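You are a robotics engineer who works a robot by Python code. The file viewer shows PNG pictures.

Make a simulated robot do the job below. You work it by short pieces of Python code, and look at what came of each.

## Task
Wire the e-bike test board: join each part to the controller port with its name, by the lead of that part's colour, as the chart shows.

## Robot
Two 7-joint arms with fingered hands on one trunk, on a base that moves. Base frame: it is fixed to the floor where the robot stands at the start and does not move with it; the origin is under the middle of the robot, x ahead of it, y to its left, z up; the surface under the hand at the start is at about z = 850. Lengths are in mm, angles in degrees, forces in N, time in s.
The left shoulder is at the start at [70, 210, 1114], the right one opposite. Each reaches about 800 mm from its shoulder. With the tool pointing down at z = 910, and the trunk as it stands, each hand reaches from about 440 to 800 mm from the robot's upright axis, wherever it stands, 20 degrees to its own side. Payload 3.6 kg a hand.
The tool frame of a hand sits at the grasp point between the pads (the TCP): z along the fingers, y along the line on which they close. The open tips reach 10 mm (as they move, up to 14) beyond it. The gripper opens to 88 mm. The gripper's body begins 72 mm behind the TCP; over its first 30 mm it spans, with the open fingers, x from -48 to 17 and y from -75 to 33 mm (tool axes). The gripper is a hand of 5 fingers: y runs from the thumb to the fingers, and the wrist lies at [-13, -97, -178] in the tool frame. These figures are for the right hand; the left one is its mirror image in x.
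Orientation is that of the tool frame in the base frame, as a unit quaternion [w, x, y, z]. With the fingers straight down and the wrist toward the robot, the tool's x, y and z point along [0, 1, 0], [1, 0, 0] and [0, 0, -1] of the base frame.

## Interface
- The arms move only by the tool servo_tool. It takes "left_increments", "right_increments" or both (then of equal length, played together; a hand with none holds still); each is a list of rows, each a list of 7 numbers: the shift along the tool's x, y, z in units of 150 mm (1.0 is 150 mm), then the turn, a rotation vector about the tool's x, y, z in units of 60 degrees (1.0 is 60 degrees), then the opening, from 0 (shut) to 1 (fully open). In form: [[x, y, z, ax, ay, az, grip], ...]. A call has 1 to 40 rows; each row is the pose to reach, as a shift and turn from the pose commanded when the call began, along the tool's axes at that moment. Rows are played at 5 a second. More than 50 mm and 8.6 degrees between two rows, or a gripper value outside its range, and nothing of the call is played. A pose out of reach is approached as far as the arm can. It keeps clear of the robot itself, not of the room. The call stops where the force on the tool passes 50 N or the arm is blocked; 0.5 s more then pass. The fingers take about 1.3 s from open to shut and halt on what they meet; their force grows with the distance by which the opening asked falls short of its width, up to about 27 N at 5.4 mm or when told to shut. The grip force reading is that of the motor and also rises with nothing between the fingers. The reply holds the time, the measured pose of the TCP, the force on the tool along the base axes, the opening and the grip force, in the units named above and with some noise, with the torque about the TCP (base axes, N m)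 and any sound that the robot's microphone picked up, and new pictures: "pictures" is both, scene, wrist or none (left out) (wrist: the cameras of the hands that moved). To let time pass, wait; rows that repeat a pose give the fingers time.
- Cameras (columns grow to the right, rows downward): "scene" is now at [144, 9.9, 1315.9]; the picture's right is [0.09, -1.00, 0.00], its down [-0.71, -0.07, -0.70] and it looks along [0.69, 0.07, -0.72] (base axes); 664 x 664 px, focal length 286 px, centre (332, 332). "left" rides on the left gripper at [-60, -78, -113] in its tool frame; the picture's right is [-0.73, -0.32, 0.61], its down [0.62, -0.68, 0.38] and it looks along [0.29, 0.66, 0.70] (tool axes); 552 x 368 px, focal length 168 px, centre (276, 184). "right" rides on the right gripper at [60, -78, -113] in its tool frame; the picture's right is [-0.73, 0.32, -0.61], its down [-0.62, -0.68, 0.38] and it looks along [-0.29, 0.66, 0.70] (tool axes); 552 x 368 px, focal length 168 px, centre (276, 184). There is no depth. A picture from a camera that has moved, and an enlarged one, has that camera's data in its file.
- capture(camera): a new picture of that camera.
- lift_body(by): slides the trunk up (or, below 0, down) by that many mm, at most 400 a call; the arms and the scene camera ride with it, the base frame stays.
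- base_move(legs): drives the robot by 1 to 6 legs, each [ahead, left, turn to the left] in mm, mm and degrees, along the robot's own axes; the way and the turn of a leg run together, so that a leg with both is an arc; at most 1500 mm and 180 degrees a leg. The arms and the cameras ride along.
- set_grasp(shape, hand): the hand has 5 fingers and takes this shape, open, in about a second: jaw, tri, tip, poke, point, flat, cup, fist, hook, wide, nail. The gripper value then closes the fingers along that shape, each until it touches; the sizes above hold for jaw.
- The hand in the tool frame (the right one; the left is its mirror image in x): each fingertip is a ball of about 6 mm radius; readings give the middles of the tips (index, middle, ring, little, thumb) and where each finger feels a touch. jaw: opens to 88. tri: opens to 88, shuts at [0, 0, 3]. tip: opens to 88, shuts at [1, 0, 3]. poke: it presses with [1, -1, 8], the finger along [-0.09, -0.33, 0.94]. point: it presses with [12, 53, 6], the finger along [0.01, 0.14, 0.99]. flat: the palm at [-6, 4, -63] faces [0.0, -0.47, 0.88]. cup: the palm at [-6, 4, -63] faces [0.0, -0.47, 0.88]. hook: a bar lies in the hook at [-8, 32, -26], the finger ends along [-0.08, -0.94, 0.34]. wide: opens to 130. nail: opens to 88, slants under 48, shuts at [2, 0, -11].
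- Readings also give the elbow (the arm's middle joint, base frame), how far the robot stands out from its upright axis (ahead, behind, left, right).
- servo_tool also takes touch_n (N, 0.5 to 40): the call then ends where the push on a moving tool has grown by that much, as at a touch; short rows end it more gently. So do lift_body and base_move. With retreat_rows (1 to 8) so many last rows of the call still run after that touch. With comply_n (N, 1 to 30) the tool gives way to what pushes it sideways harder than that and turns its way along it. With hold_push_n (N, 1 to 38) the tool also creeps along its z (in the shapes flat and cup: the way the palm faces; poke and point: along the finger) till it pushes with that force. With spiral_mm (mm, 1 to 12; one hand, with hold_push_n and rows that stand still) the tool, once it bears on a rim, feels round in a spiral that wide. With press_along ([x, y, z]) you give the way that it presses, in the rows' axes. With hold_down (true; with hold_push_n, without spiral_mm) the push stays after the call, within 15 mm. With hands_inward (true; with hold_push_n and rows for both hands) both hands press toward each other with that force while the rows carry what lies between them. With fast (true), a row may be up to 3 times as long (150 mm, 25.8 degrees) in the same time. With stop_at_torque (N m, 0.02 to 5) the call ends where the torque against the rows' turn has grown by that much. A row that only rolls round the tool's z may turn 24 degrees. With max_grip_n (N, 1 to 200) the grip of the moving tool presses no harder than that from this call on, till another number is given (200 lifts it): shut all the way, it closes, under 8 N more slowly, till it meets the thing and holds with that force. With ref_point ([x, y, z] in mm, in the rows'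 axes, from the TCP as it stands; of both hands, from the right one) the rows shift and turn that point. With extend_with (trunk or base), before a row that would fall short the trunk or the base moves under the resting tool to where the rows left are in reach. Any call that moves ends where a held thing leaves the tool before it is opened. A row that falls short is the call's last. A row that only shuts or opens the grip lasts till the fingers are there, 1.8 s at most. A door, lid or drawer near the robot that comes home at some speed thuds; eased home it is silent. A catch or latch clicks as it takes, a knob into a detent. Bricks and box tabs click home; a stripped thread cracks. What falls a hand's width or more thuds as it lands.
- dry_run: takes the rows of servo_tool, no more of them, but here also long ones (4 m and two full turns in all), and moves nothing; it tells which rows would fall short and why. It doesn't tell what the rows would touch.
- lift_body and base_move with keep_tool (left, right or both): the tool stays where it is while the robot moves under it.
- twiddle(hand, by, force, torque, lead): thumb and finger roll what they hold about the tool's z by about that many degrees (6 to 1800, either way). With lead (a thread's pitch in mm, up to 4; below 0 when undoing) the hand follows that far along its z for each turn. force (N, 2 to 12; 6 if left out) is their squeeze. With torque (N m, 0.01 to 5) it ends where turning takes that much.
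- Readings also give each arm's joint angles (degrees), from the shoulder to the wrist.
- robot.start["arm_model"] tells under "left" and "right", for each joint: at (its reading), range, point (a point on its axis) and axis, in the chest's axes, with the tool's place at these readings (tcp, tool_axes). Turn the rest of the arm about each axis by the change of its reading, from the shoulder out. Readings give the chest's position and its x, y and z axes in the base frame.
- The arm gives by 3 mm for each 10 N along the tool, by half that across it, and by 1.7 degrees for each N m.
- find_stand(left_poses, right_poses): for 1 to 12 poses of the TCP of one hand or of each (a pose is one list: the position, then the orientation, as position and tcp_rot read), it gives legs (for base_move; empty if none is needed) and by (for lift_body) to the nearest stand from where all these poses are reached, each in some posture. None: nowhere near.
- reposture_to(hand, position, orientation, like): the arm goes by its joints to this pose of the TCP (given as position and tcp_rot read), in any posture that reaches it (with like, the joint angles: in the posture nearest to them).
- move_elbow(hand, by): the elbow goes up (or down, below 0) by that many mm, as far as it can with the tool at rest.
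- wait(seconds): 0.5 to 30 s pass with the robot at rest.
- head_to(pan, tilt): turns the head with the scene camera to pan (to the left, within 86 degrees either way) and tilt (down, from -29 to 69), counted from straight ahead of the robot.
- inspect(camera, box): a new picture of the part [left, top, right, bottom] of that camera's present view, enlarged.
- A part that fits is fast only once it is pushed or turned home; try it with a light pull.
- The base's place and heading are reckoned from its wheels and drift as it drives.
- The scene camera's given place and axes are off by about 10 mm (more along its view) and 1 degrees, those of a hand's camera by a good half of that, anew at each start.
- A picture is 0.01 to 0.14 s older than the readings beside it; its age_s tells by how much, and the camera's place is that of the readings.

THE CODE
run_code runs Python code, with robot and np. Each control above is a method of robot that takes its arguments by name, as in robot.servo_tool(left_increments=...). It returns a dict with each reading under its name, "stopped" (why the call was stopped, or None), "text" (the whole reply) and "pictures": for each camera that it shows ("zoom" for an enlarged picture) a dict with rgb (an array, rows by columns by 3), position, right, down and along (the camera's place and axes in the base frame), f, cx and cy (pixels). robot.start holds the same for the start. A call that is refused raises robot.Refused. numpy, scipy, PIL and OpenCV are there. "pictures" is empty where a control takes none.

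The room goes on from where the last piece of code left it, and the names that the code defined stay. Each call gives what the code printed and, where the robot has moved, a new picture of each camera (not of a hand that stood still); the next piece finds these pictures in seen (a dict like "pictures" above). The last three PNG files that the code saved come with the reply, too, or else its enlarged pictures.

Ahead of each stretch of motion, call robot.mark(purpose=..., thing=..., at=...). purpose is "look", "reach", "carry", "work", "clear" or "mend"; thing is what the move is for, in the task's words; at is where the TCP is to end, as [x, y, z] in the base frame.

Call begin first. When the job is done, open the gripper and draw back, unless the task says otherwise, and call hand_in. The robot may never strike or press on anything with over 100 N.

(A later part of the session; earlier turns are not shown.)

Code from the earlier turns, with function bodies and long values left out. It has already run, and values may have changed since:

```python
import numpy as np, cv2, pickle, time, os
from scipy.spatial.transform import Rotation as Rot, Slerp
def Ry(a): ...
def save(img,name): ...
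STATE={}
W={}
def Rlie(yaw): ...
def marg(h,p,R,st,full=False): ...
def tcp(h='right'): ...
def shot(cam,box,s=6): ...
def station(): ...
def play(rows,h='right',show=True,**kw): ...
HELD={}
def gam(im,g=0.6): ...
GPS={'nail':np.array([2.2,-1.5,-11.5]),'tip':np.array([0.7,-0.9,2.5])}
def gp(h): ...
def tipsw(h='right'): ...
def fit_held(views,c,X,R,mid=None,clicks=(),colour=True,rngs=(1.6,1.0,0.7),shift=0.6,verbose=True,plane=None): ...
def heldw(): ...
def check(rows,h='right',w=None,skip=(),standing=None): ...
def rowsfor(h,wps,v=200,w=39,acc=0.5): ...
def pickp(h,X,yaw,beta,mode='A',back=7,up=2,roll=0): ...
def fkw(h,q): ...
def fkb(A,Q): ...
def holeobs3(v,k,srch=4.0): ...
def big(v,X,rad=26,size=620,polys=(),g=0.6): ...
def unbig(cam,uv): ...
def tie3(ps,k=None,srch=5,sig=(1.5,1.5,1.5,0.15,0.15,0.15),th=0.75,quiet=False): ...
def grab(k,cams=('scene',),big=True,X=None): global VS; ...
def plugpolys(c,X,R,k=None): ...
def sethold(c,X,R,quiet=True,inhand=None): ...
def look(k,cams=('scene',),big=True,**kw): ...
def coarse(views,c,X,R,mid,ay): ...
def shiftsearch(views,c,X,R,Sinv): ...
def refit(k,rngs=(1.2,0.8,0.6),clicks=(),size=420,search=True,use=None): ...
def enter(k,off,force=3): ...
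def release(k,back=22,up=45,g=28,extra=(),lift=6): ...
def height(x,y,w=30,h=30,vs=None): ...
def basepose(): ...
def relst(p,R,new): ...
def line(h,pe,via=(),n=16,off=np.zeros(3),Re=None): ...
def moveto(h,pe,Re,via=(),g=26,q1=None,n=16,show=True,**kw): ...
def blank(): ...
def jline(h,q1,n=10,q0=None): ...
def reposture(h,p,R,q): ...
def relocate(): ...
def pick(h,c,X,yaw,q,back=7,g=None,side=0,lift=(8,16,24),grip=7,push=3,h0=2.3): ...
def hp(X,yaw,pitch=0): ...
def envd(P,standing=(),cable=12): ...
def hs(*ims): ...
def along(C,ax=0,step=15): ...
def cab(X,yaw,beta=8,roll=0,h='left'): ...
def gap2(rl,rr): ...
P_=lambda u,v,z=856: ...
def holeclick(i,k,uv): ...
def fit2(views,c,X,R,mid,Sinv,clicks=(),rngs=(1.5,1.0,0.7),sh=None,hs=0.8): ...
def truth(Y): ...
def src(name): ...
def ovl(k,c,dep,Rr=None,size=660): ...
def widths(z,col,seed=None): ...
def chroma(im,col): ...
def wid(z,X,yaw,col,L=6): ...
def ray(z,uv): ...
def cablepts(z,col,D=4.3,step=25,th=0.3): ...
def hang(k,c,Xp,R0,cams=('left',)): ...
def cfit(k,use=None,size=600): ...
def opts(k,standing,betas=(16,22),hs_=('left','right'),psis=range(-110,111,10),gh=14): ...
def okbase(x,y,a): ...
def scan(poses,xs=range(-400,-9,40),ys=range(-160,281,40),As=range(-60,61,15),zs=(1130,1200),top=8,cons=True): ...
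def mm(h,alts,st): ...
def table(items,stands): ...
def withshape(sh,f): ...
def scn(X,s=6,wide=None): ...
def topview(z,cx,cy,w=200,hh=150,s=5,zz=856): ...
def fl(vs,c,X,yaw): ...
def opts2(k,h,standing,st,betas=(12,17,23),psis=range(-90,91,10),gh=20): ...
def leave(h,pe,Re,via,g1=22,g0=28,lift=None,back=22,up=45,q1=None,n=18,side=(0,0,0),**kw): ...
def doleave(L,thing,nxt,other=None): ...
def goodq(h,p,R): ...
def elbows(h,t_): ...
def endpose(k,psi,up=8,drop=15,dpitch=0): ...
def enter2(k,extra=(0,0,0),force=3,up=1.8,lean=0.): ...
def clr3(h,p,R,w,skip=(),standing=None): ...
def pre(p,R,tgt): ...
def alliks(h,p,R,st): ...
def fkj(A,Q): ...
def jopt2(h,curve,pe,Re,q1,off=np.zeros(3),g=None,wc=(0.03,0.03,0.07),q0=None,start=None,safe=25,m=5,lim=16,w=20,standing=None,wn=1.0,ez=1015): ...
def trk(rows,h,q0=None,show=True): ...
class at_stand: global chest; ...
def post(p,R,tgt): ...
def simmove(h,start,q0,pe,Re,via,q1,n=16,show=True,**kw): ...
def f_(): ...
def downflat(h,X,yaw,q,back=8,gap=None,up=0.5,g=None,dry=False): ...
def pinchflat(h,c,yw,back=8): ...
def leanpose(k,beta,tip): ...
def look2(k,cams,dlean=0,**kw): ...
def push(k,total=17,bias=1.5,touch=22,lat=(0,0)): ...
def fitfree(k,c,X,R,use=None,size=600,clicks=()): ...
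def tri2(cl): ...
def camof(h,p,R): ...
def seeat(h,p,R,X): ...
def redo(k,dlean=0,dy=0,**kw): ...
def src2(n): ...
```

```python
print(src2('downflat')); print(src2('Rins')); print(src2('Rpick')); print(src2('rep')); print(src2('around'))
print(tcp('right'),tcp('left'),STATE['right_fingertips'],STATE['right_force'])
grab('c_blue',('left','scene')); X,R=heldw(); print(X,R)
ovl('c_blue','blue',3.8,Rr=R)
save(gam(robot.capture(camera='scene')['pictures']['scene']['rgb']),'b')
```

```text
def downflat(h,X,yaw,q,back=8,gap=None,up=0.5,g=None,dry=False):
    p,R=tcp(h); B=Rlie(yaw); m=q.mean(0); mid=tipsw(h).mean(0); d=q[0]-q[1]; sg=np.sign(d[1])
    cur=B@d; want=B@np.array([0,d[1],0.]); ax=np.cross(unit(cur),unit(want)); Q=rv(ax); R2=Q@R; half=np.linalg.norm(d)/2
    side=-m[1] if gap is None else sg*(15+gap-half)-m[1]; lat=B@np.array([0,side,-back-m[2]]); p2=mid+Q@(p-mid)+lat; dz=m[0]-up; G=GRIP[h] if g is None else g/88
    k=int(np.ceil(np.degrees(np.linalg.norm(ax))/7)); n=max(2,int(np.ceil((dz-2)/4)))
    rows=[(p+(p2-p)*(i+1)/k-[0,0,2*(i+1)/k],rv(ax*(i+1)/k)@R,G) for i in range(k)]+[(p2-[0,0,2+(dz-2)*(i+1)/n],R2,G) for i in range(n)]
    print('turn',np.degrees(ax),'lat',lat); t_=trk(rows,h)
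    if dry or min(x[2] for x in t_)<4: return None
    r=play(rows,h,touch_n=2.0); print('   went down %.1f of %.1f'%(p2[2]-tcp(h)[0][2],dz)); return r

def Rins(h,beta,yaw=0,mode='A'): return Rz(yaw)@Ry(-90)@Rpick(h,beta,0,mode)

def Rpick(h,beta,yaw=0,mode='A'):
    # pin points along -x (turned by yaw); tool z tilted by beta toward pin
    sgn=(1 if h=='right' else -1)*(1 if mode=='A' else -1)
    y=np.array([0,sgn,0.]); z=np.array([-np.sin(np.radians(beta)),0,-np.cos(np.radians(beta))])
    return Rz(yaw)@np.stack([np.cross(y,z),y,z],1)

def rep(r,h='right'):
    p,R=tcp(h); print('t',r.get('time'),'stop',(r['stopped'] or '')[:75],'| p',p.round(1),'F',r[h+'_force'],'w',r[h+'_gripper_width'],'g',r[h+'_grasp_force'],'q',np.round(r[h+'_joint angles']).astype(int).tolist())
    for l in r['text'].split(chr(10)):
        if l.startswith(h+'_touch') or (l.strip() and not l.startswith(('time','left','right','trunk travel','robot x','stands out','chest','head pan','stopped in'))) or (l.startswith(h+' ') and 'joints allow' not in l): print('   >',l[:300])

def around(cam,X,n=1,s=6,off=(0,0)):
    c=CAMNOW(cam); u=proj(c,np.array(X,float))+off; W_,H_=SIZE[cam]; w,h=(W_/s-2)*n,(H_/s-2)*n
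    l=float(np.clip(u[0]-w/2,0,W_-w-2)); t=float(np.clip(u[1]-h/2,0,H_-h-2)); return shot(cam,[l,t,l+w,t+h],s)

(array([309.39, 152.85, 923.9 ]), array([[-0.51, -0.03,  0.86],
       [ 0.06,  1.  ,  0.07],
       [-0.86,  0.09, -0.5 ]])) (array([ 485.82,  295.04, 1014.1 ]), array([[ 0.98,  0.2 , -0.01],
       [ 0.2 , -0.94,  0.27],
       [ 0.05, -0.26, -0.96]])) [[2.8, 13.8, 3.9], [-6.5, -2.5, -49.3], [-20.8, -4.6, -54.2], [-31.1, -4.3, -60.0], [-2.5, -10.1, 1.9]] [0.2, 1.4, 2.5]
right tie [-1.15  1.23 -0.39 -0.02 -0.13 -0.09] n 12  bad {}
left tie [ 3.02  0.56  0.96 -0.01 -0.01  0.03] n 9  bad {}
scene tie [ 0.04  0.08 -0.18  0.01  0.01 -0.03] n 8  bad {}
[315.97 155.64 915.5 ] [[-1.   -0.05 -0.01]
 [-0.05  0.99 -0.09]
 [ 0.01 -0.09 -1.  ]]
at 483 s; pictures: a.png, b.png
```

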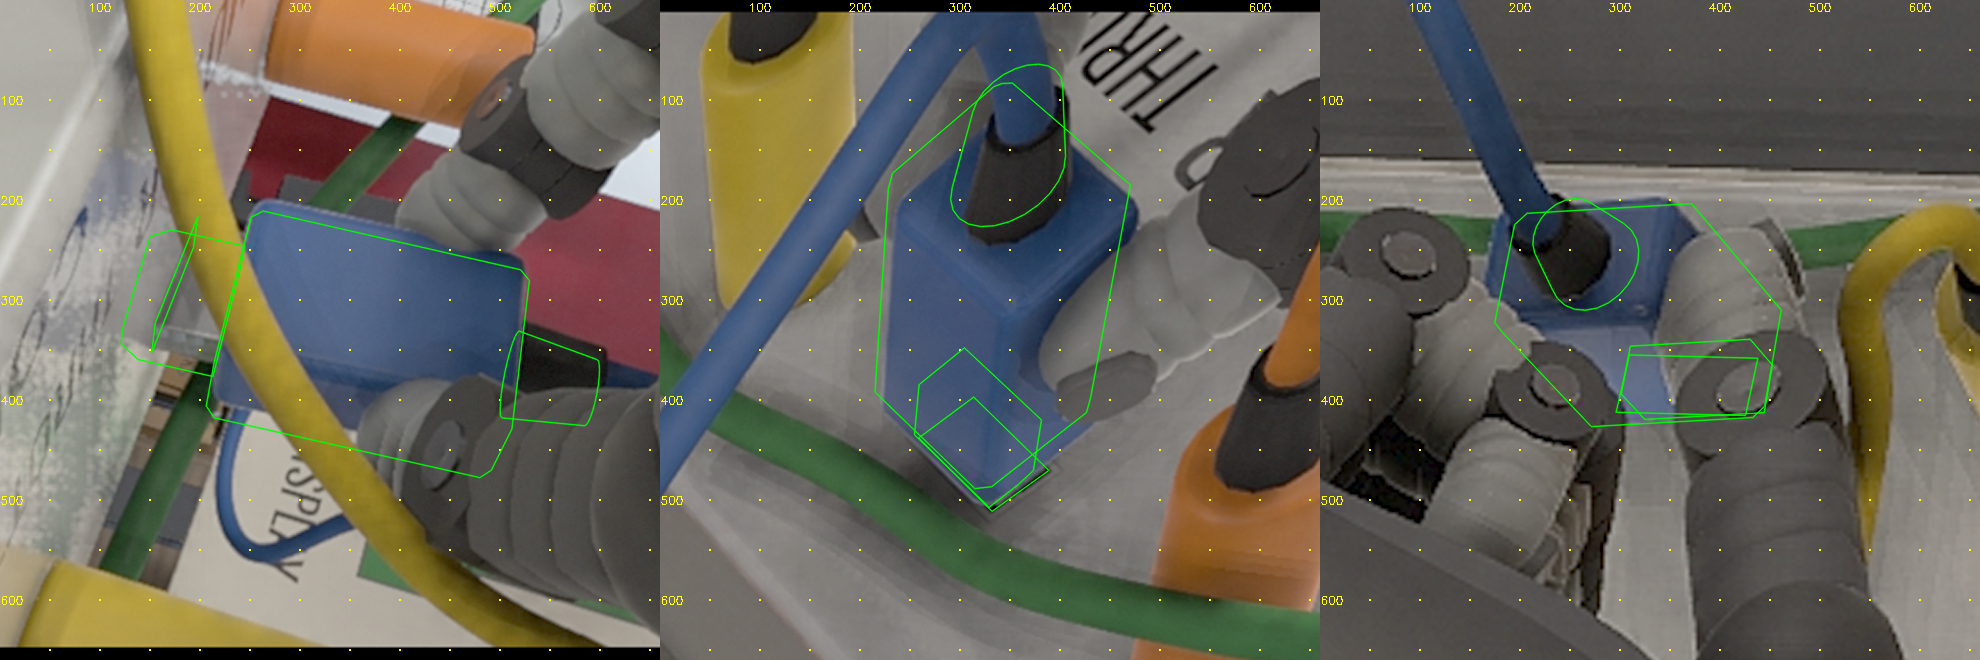

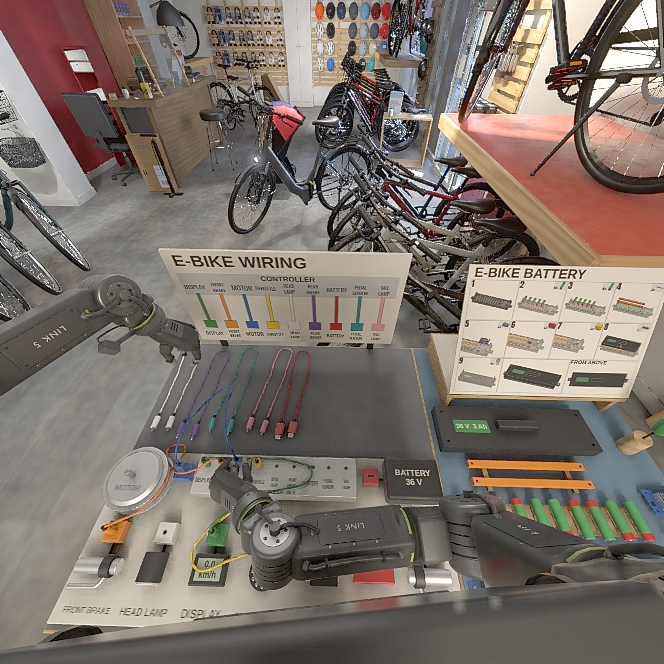

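```python
h='right'; p,R=tcp(h); T=tipsw(h); mid=T.mean(0); print(T,mid)
X,Rp=heldw(); print((T-X)@Rp)
rows=[]
for i,a in enumerate(np.linspace(0,28,5)):
    Q=Ry(a); rows.append((mid+Q@(p-mid)+[0,-2.2*min(1,(i+1)/2),-0.2*i],Q@R,0))
trk(rows,h); check(rows,h,w=20,skip=('c_blue',)); print([clr3(h,p_,R_,20,skip=('c_blue',)) for p_,R_,_ in rows[::2]])
gap2([tcp('left')+(0.25,)],rows)
for p_,R_,_ in rows[::2]: print(np.degrees(np.arcsin(-R_[2,2])),p_+np.array(STATE['right_fingertips'])[[0,4]]@R_.T)
blank()
```

```text
[[310.9  167.03 920.73]
 [312.61 142.78 924.22]] [311.76 154.9  922.47]
[[  4.57  11.13  -6.16]
 [  4.1  -13.39  -7.54]]
rows 5 err 0.0 margins [24, 23, 22, 21, 20] end [26, 8, -79, 108, -2, -61, -3] min elbow z 1017 max step 9
rows 5 clear [(0.5, 'c_yellow', 15, 4)] | dry: every row is in reach 
[[(1.7, 'c_yellow', 16), (6.8, 'c_orange', 3), (18.6, 'ctrl', 13)], [(0.8, 'c_yellow', 15), (7.3, 'c_orange', 3), (18.5, 'ctrl', 13)], [(0.5, 'c_yellow', 15), (6.9, 'c_orange', 3), (18.4, 'ctrl', 13)]]
hands gap 187
30.14430750558253 [[310.9  165.93 920.73]
 [312.61 141.68 924.22]]
44.0883021351895 [[310.51 164.83 920.59]
 [313.01 140.58 923.56]]
57.996773522611434 [[310.18 164.83 920.53]
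 [313.33 140.58 922.82]]
at 483 s; pictures: scene, a.png
```

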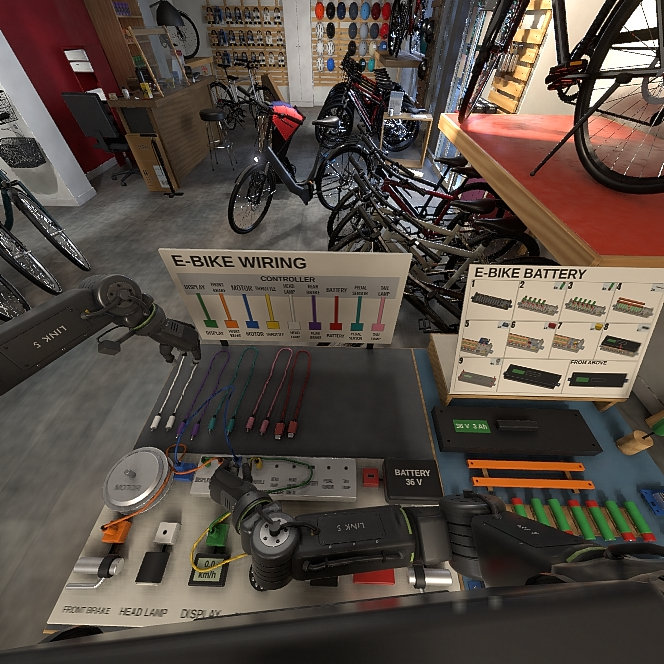

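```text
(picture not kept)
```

```python
rows=[]
for i,a in enumerate(np.linspace(0,28,5)[1:]):
    Q=Ry(a); rows.append((mid+Q@(p-mid)+[0.15*(i+1),-1.8*min(1,(i+1)/2),-0.25*(i+1)],Q@R,0))
robot.mark(purpose='work',thing='blue plug into the MOTOR port of the controller',at=[float(x) for x in rows[-1][0]-[0,0,10]])
r=play(rows,h,max_grip_n=9); print(r['right_fingertips'])
grab('c_blue',('left','scene')); Xw,Rw=fitfree('c_blue','blue',W['c_blue']+[0,1,23.2-3.8],Ry(-90)@Rlie(0))
```

```text
t 484.1 stop  | p [310.4 148.7 924.6] F [0.3, -0.6, -0.3] w 5.0 g 3.6 q [27, 8, -80, 108, -2, -62, -3]
   > right_touch: [[0.6, 9.9, 2.9], -, -, -, [0.2, -7.9, 2.3]]
[[0.1, 10.6, 4.6], [-6.9, -1.4, -48.2], [-21.1, -4.1, -54.2], [-31.6, -5.0, -58.0], [0.7, -9.8, 3.2]]
right tie [ 0.9   1.39  0.49 -0.07 -0.16 -0.09] n 10  bad {}
left tie [ 3.06  0.57  0.91 -0.01 -0.01  0.02] n 9  bad {}
scene tie [ 0.01  0.09 -0.29  0.02  0.02 -0.07] n 3  bad {}
fit pts [('r', 0, 18), ('r', 1, 12), ('l', 0, 41), ('l', 1, 11)] shift [ 0.29 -0.52 -0.46] sd [0.8  0.64 0.57 0.97 0.62]
TIP-HOLE [-0.81 -1.2  -4.19] lean xy [-3.33  0.59] wide [-0.02  1.    0.01] tips [[0.6, 9.7, -7.5], [2.4, -10.7, -6.7]]
at 484 s; pictures: scene, right, a.png
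```

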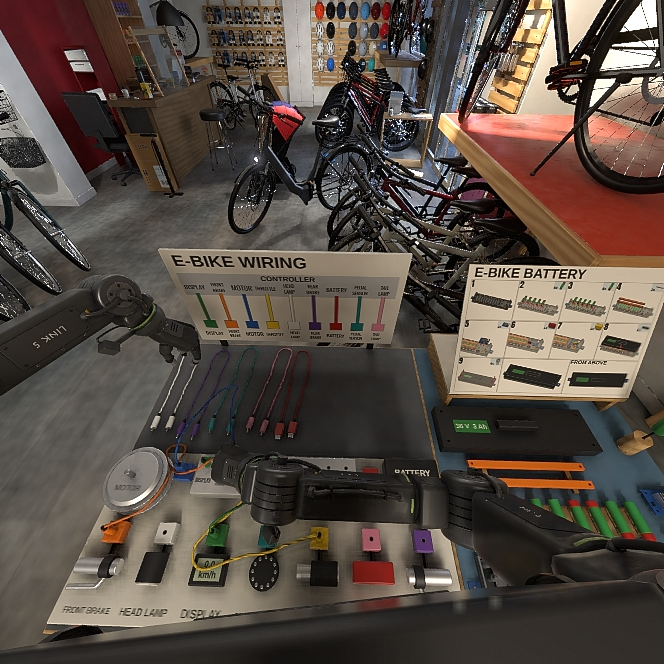

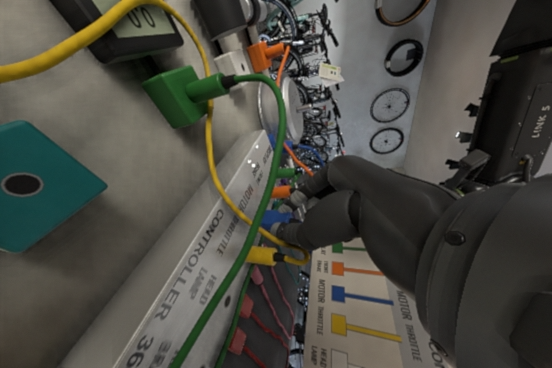

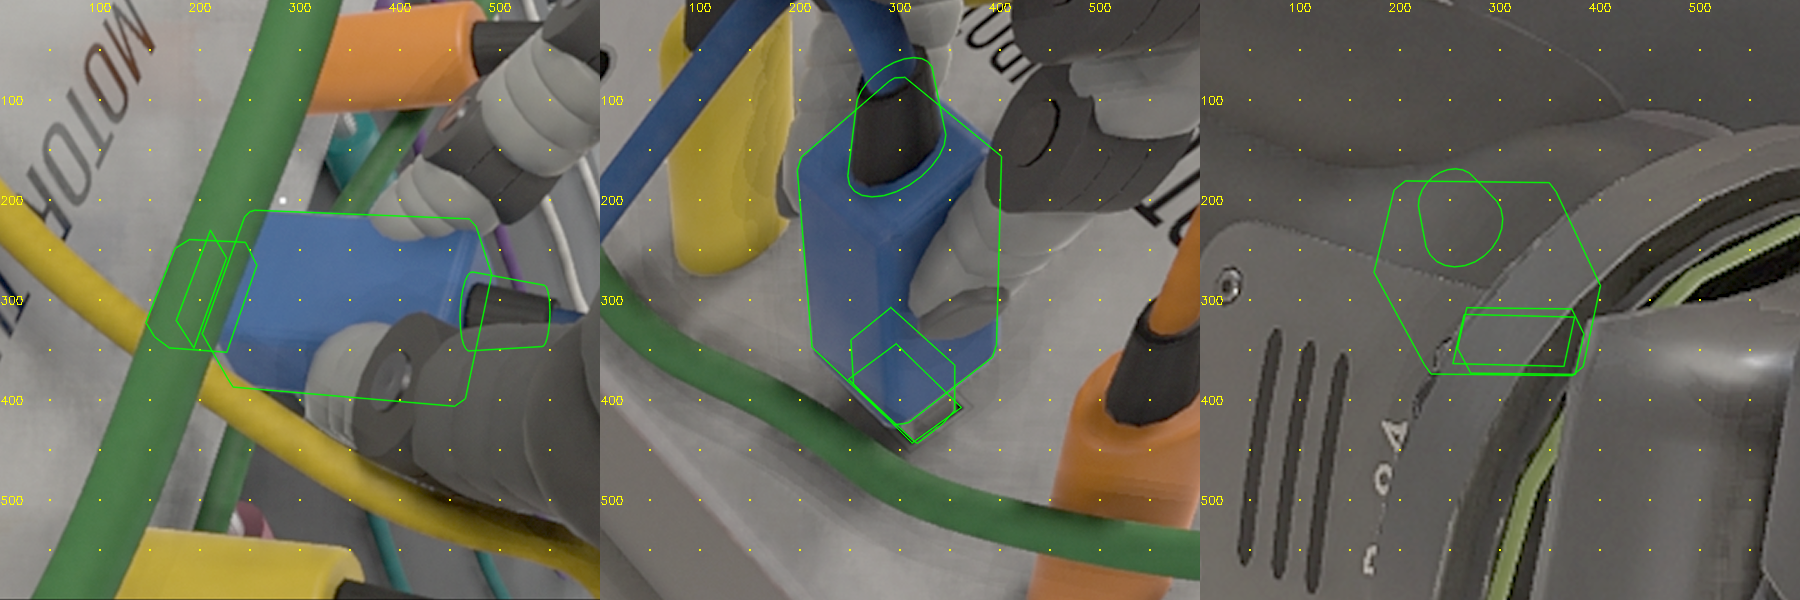

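```python
p,R=tcp(h)
r=play([(p+[-0.8*min(1,d/3),-0.6*min(1,d/7),-d],R,0) for d in [0.5]+list(np.linspace(0,16,7)[1:])],h,touch_n=23,max_grip_n=26); print('went %.1f'%(p[2]-tcp(h)[0][2]),r['right_fingertips'],'snap' in r['text'])
grab('c_blue',('left',)); ovl('c_blue','blue',9.2)
```

```text
t 485.7 stop stopped in row 5 (right hand): the held thing left the tool; the commanded  | p [311.1 149.  921.3] F [-0.8, -0.9, -0.2] w 0.0 g 0.1 q [26, 9, -80, 108, -3, -61, -3]
went 3.3 [[3.0, -4.2, 0.5], [-7.6, -2.7, -40.7], [-21.3, -5.7, -46.9], [-30.1, -6.5, -52.1], [-4.1, 5.9, -2.3]] False
right tie [ 1.17  1.54 -0.3  -0.08 -0.1  -0.  ] n 11 hole bad {}
left tie [ 3.02  0.59  0.92 -0.01 -0.01  0.02] n 9  bad {}
at 486 s; pictures: scene, right, a.png
```

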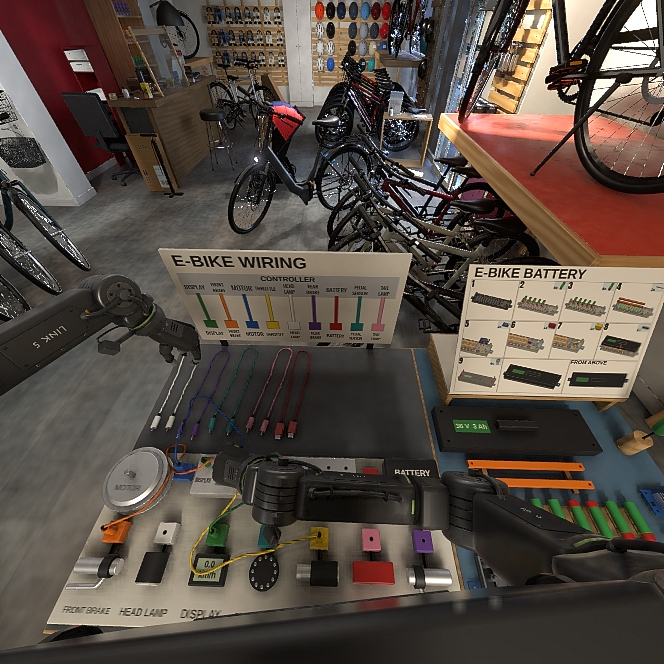

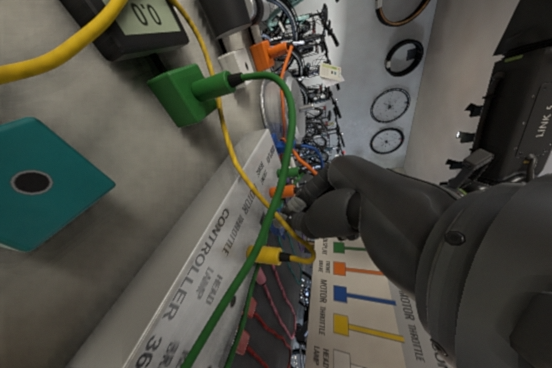

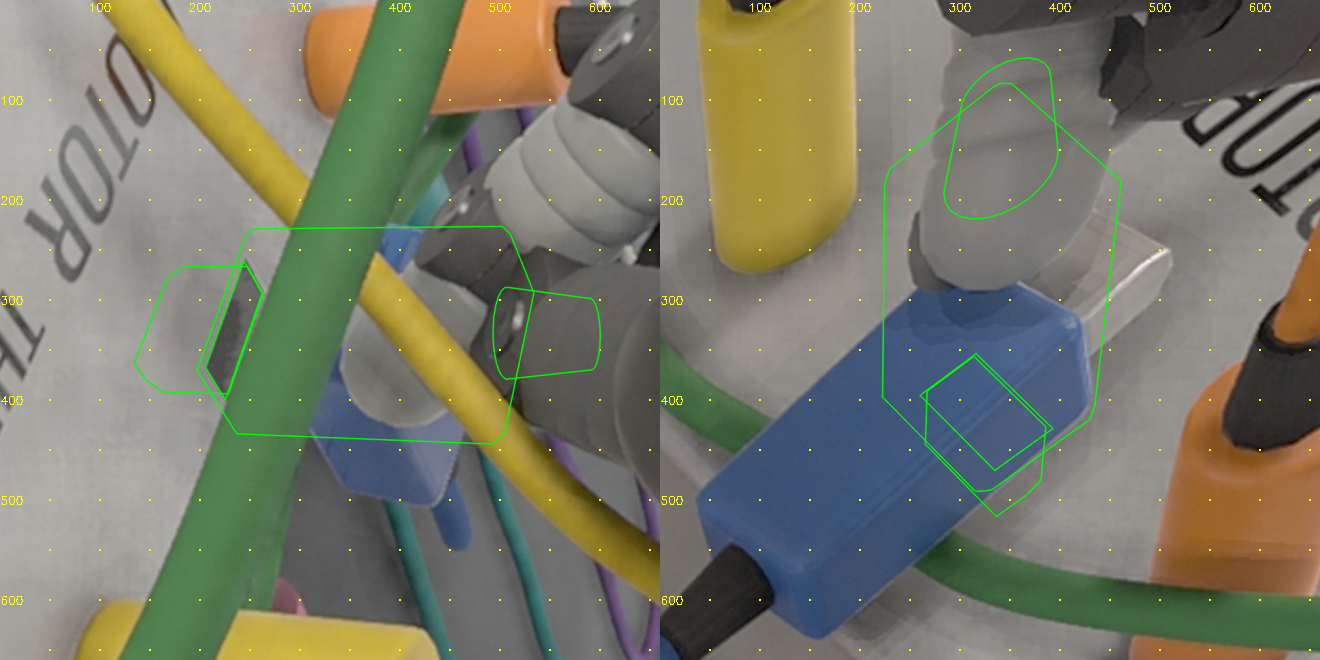

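```python
HELD['h']='right'
X0=np.array([330,165,906.]); vs=grab(None,('left','scene'),X=X0)
save(hs(*[big(v,X0,rad=50,size=640) for v in vs]),'a')
save(gam(shot('left',[0,0,552,368],2.5)['rgb']),'b')
print(tipsw('right'))
```

```text
right tie [ 1.23  1.48 -0.25 -0.08 -0.09  0.01] n 11  bad {}
left tie [ 3.02  0.59  0.91 -0.01 -0.01  0.03] n 9  bad {}
scene tie [ 0.04  0.11 -0.25  0.02  0.   -0.03] n 4  bad {}
[[308.74 145.06 918.94]
 [313.43 154.53 925.91]]
at 486 s; pictures: a.png, b.png
```

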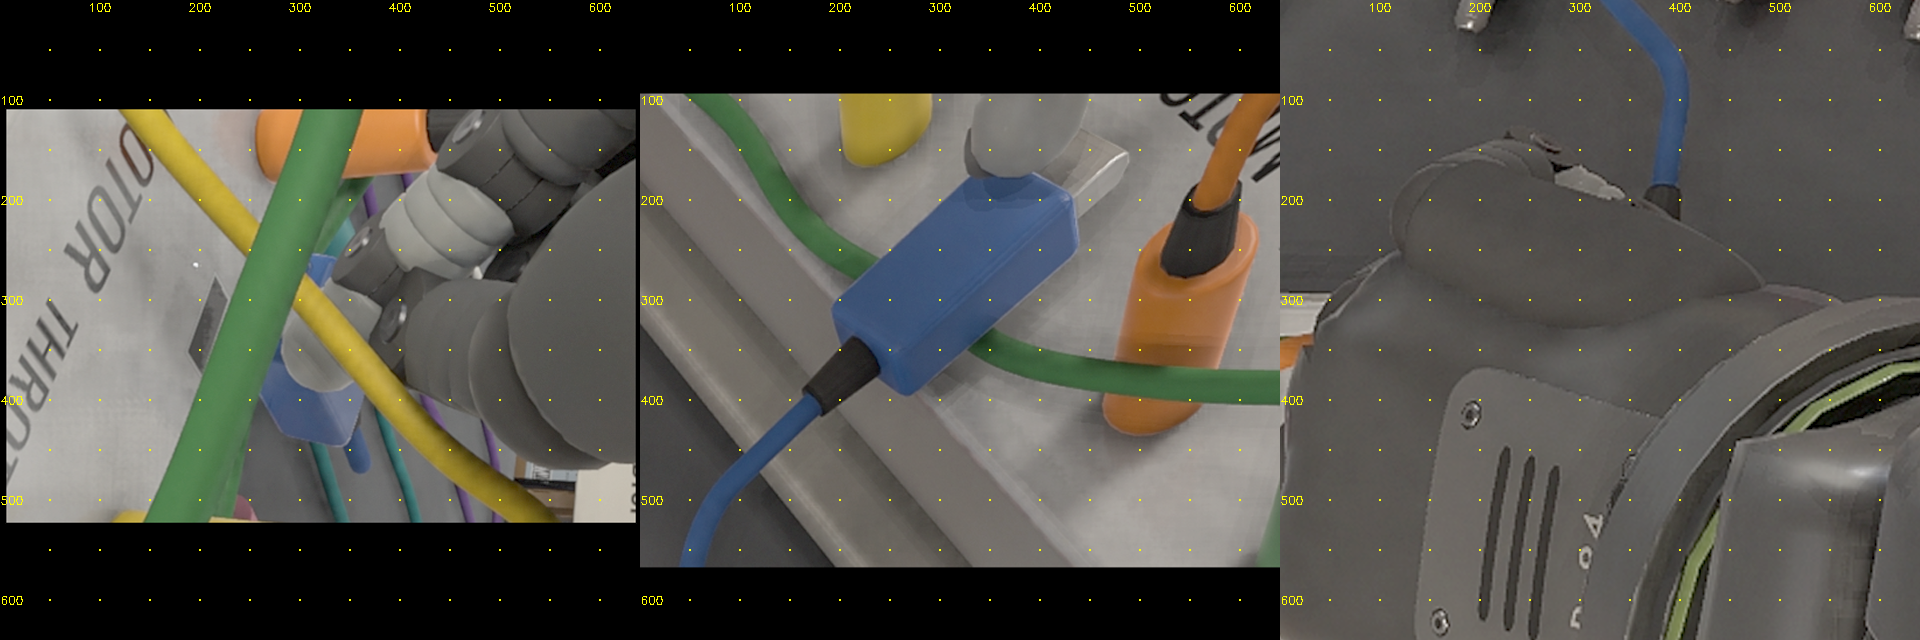

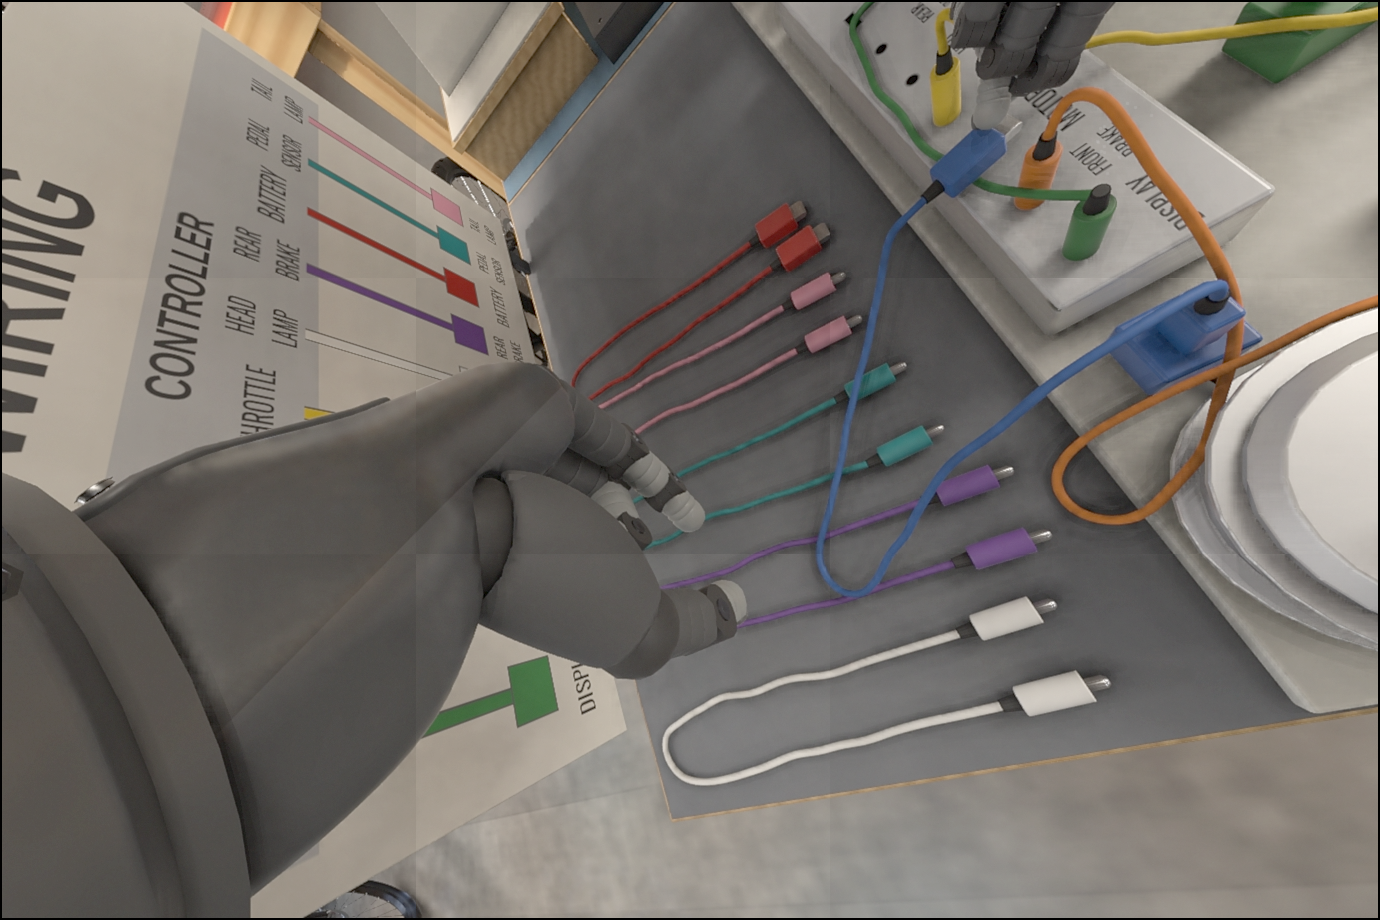

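```python
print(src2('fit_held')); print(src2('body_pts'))
vl=vs[1]
best=None
for z0 in (905,912,918):
    # start along the left camera ray through the body's middle
    u=unbig('left',(315,283)); d=ray(vl,u); X1=vl['position']+d*(z0-vl['position'][2])/d[2]; print(X1)
    for pit in (0,20):
        try:
            X2,R2=fit_held([vl,vs[0]],'blue',X1,Ry(pit)@Rlie(0),colour=True,shift=0.5,verbose=False); print(z0,pit,X2,R2[:,2],R2[:,1])
        except Exception as e: print('err',e)
blank()
```

```text
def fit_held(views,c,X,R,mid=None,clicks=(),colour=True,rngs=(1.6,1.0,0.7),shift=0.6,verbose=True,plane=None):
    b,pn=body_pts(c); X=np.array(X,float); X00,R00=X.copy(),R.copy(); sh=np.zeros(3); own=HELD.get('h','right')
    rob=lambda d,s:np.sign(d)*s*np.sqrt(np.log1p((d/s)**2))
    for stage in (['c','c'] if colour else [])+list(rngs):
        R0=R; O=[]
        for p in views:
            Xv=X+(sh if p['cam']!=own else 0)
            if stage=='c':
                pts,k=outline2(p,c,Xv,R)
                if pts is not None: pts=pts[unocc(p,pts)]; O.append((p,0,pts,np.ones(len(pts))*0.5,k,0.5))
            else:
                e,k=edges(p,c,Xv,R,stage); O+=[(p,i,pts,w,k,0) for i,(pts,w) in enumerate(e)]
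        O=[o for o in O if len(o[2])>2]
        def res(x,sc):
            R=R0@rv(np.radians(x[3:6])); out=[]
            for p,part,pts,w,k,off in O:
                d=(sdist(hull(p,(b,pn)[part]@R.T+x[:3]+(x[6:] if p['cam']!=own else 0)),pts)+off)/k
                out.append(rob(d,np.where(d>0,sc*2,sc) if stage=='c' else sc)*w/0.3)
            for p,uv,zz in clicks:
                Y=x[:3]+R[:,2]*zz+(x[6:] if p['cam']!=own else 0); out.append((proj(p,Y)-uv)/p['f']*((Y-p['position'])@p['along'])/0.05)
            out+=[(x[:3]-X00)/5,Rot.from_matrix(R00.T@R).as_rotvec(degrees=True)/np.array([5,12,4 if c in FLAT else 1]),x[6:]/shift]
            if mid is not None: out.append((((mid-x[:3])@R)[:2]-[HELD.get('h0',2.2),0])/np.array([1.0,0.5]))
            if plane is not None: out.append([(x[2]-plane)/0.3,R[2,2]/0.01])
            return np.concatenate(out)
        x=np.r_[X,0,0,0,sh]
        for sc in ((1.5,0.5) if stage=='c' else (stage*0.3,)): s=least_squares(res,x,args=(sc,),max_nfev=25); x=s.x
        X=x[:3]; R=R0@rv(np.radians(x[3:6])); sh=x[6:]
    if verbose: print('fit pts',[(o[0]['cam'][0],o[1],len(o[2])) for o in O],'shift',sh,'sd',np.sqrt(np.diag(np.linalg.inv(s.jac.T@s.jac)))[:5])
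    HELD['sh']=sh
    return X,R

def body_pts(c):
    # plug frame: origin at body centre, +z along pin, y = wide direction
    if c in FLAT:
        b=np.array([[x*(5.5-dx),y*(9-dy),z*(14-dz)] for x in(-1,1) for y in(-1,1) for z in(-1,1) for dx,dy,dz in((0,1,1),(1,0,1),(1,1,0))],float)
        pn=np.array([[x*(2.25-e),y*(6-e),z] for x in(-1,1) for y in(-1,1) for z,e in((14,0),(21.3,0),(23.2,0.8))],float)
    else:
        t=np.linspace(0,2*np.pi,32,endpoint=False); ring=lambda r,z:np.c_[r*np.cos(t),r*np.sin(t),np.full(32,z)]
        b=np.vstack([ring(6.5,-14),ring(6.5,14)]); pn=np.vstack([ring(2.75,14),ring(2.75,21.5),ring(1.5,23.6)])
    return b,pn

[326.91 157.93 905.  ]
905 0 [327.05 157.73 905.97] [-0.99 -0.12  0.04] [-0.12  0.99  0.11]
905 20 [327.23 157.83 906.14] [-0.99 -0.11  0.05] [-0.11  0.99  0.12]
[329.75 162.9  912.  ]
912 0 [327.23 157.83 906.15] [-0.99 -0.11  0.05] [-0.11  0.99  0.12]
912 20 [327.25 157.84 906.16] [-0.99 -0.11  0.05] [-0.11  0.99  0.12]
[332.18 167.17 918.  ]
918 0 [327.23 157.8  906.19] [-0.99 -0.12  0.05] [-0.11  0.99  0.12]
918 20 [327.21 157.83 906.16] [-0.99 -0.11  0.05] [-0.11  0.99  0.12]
at 486 s; pictures: a.png
```

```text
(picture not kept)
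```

```python
Xb,Rb_=X2.copy(),R2.copy()
save(hs(*[big(v,Xb,rad=45,size=640,polys=plugpolys('blue',Xb,Rb_)) for v in vs]),'a')
yw=np.degrees(np.arctan2(-Rb_[1,2],-Rb_[0,2])); print(yw)
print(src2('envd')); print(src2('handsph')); print(GPS)
for be in (-30,-15,0,15,25,33,45):
    for back in (0,8):
        p_,R_=pickp('right',Xb,yw,be,back=back,up=1.0)
        print(be,back,p_.round(0),clr3('right',p_,R_,24),marg('right',p_,R_,station()),'| left',clr3('left',*pickp('left',Xb,yw,be,back=back,up=1.0),24)[:2],marg('left',*pickp('left',Xb,yw,be,back=back,up=1.0),station()))
```

```text
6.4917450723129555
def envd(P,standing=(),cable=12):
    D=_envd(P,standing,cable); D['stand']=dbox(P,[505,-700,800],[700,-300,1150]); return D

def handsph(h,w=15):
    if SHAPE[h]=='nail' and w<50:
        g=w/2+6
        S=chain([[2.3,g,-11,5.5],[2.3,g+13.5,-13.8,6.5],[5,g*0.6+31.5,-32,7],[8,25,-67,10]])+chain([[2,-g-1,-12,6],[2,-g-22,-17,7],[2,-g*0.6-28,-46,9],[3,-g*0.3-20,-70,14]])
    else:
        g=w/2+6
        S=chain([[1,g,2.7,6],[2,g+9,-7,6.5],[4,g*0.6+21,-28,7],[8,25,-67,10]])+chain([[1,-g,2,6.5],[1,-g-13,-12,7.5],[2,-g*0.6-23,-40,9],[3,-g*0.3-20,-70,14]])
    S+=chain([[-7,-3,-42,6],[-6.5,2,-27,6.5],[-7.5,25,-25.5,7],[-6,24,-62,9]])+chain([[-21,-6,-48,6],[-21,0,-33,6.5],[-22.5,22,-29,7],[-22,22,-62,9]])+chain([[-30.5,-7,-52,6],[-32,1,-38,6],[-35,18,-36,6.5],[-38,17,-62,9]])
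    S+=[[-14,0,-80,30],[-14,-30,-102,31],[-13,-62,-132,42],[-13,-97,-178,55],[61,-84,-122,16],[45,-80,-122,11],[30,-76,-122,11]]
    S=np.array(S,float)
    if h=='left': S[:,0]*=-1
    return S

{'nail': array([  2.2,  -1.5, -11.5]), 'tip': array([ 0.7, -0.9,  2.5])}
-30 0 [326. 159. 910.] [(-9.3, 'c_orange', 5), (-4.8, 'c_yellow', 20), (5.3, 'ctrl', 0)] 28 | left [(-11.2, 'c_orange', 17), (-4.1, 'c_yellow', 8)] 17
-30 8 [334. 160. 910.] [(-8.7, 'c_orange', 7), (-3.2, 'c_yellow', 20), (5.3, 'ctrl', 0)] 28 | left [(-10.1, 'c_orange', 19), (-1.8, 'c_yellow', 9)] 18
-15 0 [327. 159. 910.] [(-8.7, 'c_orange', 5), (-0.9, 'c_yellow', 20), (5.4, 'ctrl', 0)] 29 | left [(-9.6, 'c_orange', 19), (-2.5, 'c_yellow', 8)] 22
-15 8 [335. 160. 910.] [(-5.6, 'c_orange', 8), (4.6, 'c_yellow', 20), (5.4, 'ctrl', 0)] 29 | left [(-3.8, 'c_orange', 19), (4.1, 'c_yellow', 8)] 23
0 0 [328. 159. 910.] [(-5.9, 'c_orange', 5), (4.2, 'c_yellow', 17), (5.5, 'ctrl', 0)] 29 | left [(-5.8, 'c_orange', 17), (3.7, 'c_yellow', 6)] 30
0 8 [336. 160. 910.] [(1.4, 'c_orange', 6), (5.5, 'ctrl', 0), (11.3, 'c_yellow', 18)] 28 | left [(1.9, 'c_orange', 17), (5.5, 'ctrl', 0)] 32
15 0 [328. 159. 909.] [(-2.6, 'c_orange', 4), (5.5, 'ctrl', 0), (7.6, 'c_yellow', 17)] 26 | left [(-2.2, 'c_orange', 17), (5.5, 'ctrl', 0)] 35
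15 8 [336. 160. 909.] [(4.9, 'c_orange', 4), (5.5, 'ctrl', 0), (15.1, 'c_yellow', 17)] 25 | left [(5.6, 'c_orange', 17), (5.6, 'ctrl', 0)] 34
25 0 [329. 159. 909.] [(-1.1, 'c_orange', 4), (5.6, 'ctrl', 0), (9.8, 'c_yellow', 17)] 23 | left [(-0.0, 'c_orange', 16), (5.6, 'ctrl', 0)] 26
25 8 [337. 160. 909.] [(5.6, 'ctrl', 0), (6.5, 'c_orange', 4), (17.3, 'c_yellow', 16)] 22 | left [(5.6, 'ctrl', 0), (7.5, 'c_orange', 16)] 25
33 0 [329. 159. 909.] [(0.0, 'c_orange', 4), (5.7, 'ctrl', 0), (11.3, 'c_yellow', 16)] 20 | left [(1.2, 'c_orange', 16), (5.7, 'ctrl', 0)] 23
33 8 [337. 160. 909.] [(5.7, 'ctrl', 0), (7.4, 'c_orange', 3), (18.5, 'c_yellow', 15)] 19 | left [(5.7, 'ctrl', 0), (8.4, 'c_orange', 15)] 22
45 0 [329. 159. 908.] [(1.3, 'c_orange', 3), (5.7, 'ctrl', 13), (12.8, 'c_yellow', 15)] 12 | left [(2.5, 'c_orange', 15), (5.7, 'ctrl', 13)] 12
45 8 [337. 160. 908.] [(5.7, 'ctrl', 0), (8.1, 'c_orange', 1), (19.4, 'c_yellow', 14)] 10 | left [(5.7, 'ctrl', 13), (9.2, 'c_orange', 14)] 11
at 486 s; pictures: a.png
```

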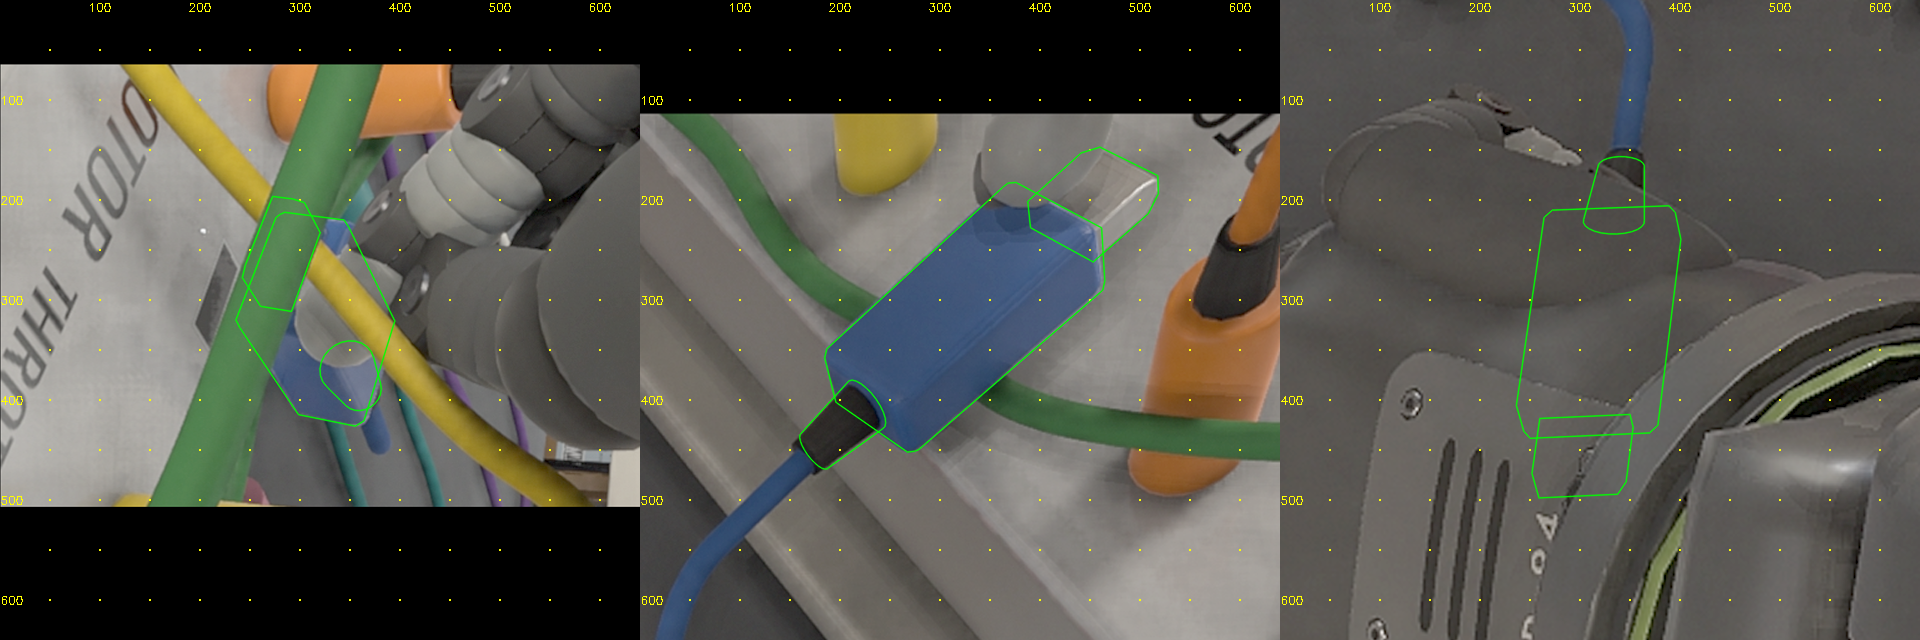

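```python
h='right'; p,R=tcp(h); g0=p+R@gp(h)
ph,Rh=pickp(h,Xb,yw,36,back=8,up=17); ph=ph+(Xb-truth(Xb)[0])*0; print('truth offs',truth(g0)[0]-g0, truth(Xb)[0]-Xb)
sl=Slerp([0,1],Rot.from_matrix([R,Rh])); g1=ph+Rh@gp(h)
wps=[]
for u,gg,op in ((0.06,g0+[0,0.5,8],2),(0.3,g0+[5,2,15],14),(0.6,g0+[15,6,16],24),(0.85,g1+[-2,-0.5,7],26),(1,g1,26)):
    Ru=sl(u).as_matrix(); wps.append((gg-Ru@gp(h),Ru,op))
rows=rowsfor(h,wps,v=90,w=36,acc=0.3); trk(rows,h); check(rows,h); gap2([tcp('left')+(0.25,)],rows)
for p_,R_,g_ in rows: print((p_+R_@gp(h)).round(0),round(g_*88),clr3(h,p_,R_,max(g_*88,5))[:2])
blank()
```

```text
truth offs [1.45 1.62 0.11] [1.47 1.6  0.13]
rows 11 err 0.0 margins [19, 18, 17, 17, 17, 16, 15, 14, 11, 8, 7] end [49, -6, -68, 54, 93, -74, -34] min elbow z 1033 max step 11
rows 11 clear [(0.7, 'c_yellow', 17, 1), (5.7, 'c_orange', 3, 5)] | dry: every row is in reach 
hands gap 103
[312. 149. 923.] 1 [(3.7, 'c_yellow', 17), (13.6, 'c_orange', 4)]
[313. 149. 929.] 6 [(3.1, 'c_yellow', 17), (13.4, 'c_orange', 4)]
[315. 150. 932.] 11 [(2.8, 'c_yellow', 17), (10.3, 'c_orange', 4)]
[318. 151. 934.] 15 [(3.3, 'c_yellow', 16), (8.0, 'c_orange', 4)]
[322. 152. 934.] 19 [(4.9, 'c_yellow', 16), (6.2, 'c_orange', 4)]
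[325. 154. 934.] 22 [(5.7, 'c_orange', 3), (8.0, 'c_yellow', 16)]
[328. 155. 934.] 24 [(5.8, 'c_orange', 3), (11.2, 'c_yellow', 16)]
[331. 157. 932.] 25 [(6.7, 'c_orange', 3), (14.7, 'c_yellow', 16)]
[333. 158. 929.] 26 [(7.9, 'c_orange', 0), (17.5, 'c_yellow', 14)]
[335. 159. 925.] 26 [(7.4, 'c_orange', 1), (18.2, 'c_yellow', 14)]
[335. 159. 923.] 26 [(7.4, 'c_orange', 1), (18.6, 'c_yellow', 14)]
at 486 s; pictures: scene, a.png
```

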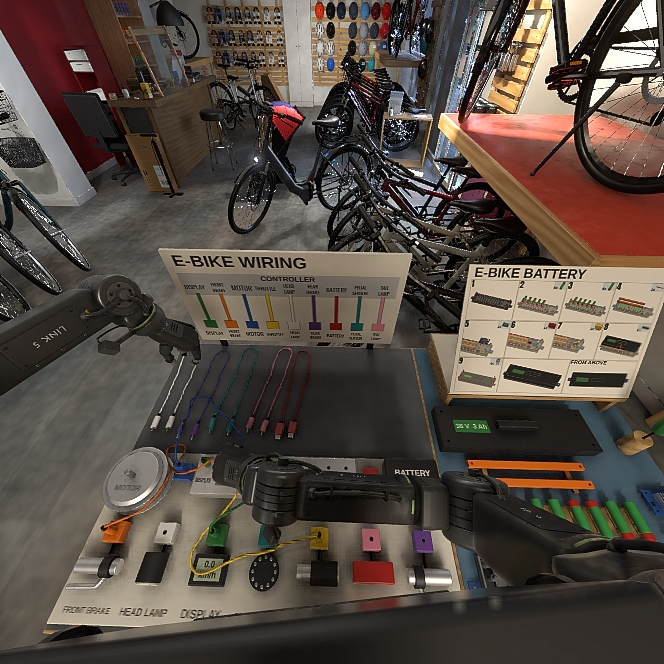

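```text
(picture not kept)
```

```python
off=truth(Xb)[0]-Xb
for be,ro in ((32,0),(32,6),(30,6),(34,6)):
    ph,Rh=pickp(h,Xb-off,yw,be,back=8,up=16,roll=ro)
    sl=Slerp([0,1],Rot.from_matrix([R,Rh])); g1=ph+Rh@gp(h); wps=[]
    for u,gg,op in ((0.04,g0+[0,0.8,9],1),(0.3,g0+[5,2.5,16],13),(0.6,g0+[14,5.5,16],24),(0.85,g1+[-2,-0.5,7],26),(1,g1,26)):
        Ru=sl(u).as_matrix(); wps.append((gg-Ru@gp(h),Ru,op))
    rows=rowsfor(h,wps,v=90,w=36,acc=0.3); print(be,ro); trk(rows+[(ph-[0,0,16],Rh,0)],h)
    if (be,ro)==(32,6): ROWS=rows; PH=(ph,Rh)
check(ROWS,h); blank()
```

```text
32 0
rows 12 err 0.0 margins [19, 18, 17, 17, 17, 16, 16, 14, 12, 10, 10, 11] end [48, -5, -70, 57, 90, -70, -34] min elbow z 1033 max step 10
32 6
rows 12 err 0.0 margins [20, 19, 19, 19, 20, 20, 20, 18, 16, 13, 12, 13] end [46, -3, -69, 58, 94, -68, -40] min elbow z 1033 max step 11
30 6
rows 12 err 0.0 margins [20, 19, 19, 19, 20, 21, 20, 19, 17, 14, 13, 14] end [46, -2, -69, 60, 92, -67, -39] min elbow z 1033 max step 10
34 6
rows 12 err 0.0 margins [20, 19, 19, 19, 20, 20, 20, 18, 15, 12, 11, 12] end [46, -4, -69, 55, 96, -69, -41] min elbow z 1033 max step 11
rows 11 clear [(1.2, 'c_yellow', 17, 1), (6.2, 'c_orange', 3, 6)] | dry: every row is in reach
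at 486 s; pictures: scene, a.png
```

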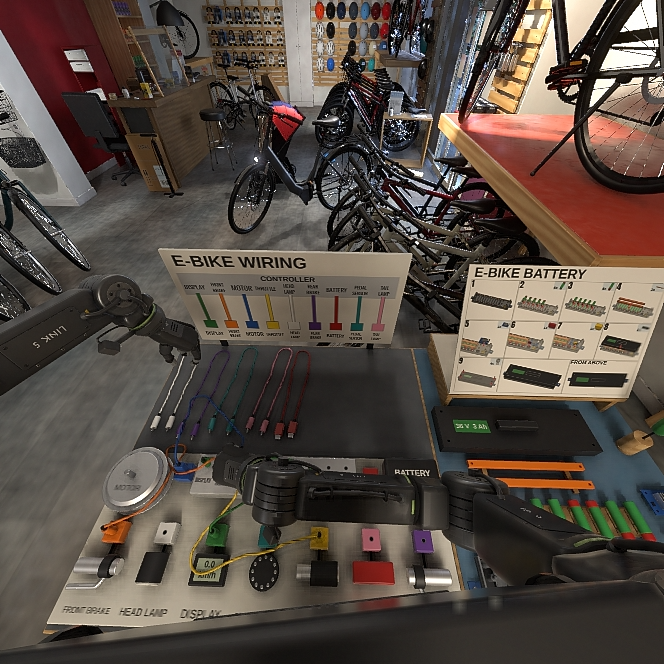

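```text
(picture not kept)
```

```python
robot.mark(purpose='mend',thing='blue plug that slipped out onto the controller',at=[float(x) for x in PH[0]-[0,0,16]])
r=play(ROWS,h,max_grip_n=200)
vs=grab(None,('left','scene'),X=Xb)
X2,R2=fit_held(vs,'blue',Xb,Rb_,colour=True,shift=0.5); T_=np.array([truth(x)[0] for x in tipsw(h)]); print(X2,R2[:,2],R2[:,1],((T_-X2)@R2).round(1))
save(hs(*[marks2 for marks2 in [big(v,X2+[0,0,5],rad=40,size=640,polys=plugpolys('blue',X2,R2)+[t+np.array([[x,y,z] for x in(-.4,.4) for y in(-.4,.4) for z in(-.4,.4)]) for t in T_]) for v in vs]]),'a')
```

```text
t 488.7 stop  | p [335.3 157.6 923. ] F [0.2, -0.2, -0.5] w 25.5 g 0.1 q [46, -1, -68, 63, 92, -69, -36]
right tie [ 1.74  1.08  0.03  0.02 -0.1  -0.01] n 8  bad {}
left tie [ 2.96  0.46  0.95 -0.   -0.01  0.03] n 7  bad {}
scene tie [ 0.08  0.1  -0.27  0.01  0.   -0.03] n 11  bad {}
fit pts [('r', 0, 59), ('r', 1, 29), ('l', 0, 32), ('l', 1, 37), ('s', 0, 73), ('s', 1, 17)] shift [ 0.23 -0.19  0.31] sd [0.13 0.25 0.35 0.17 0.31]
[327.9  158.67 906.35] [-0.99 -0.09  0.06] [-0.08  0.99  0.12] [[ 15.2  20.7  -7.9]
 [ 17.  -17.1  -8.5]]
at 489 s; pictures: scene, right, a.png
```

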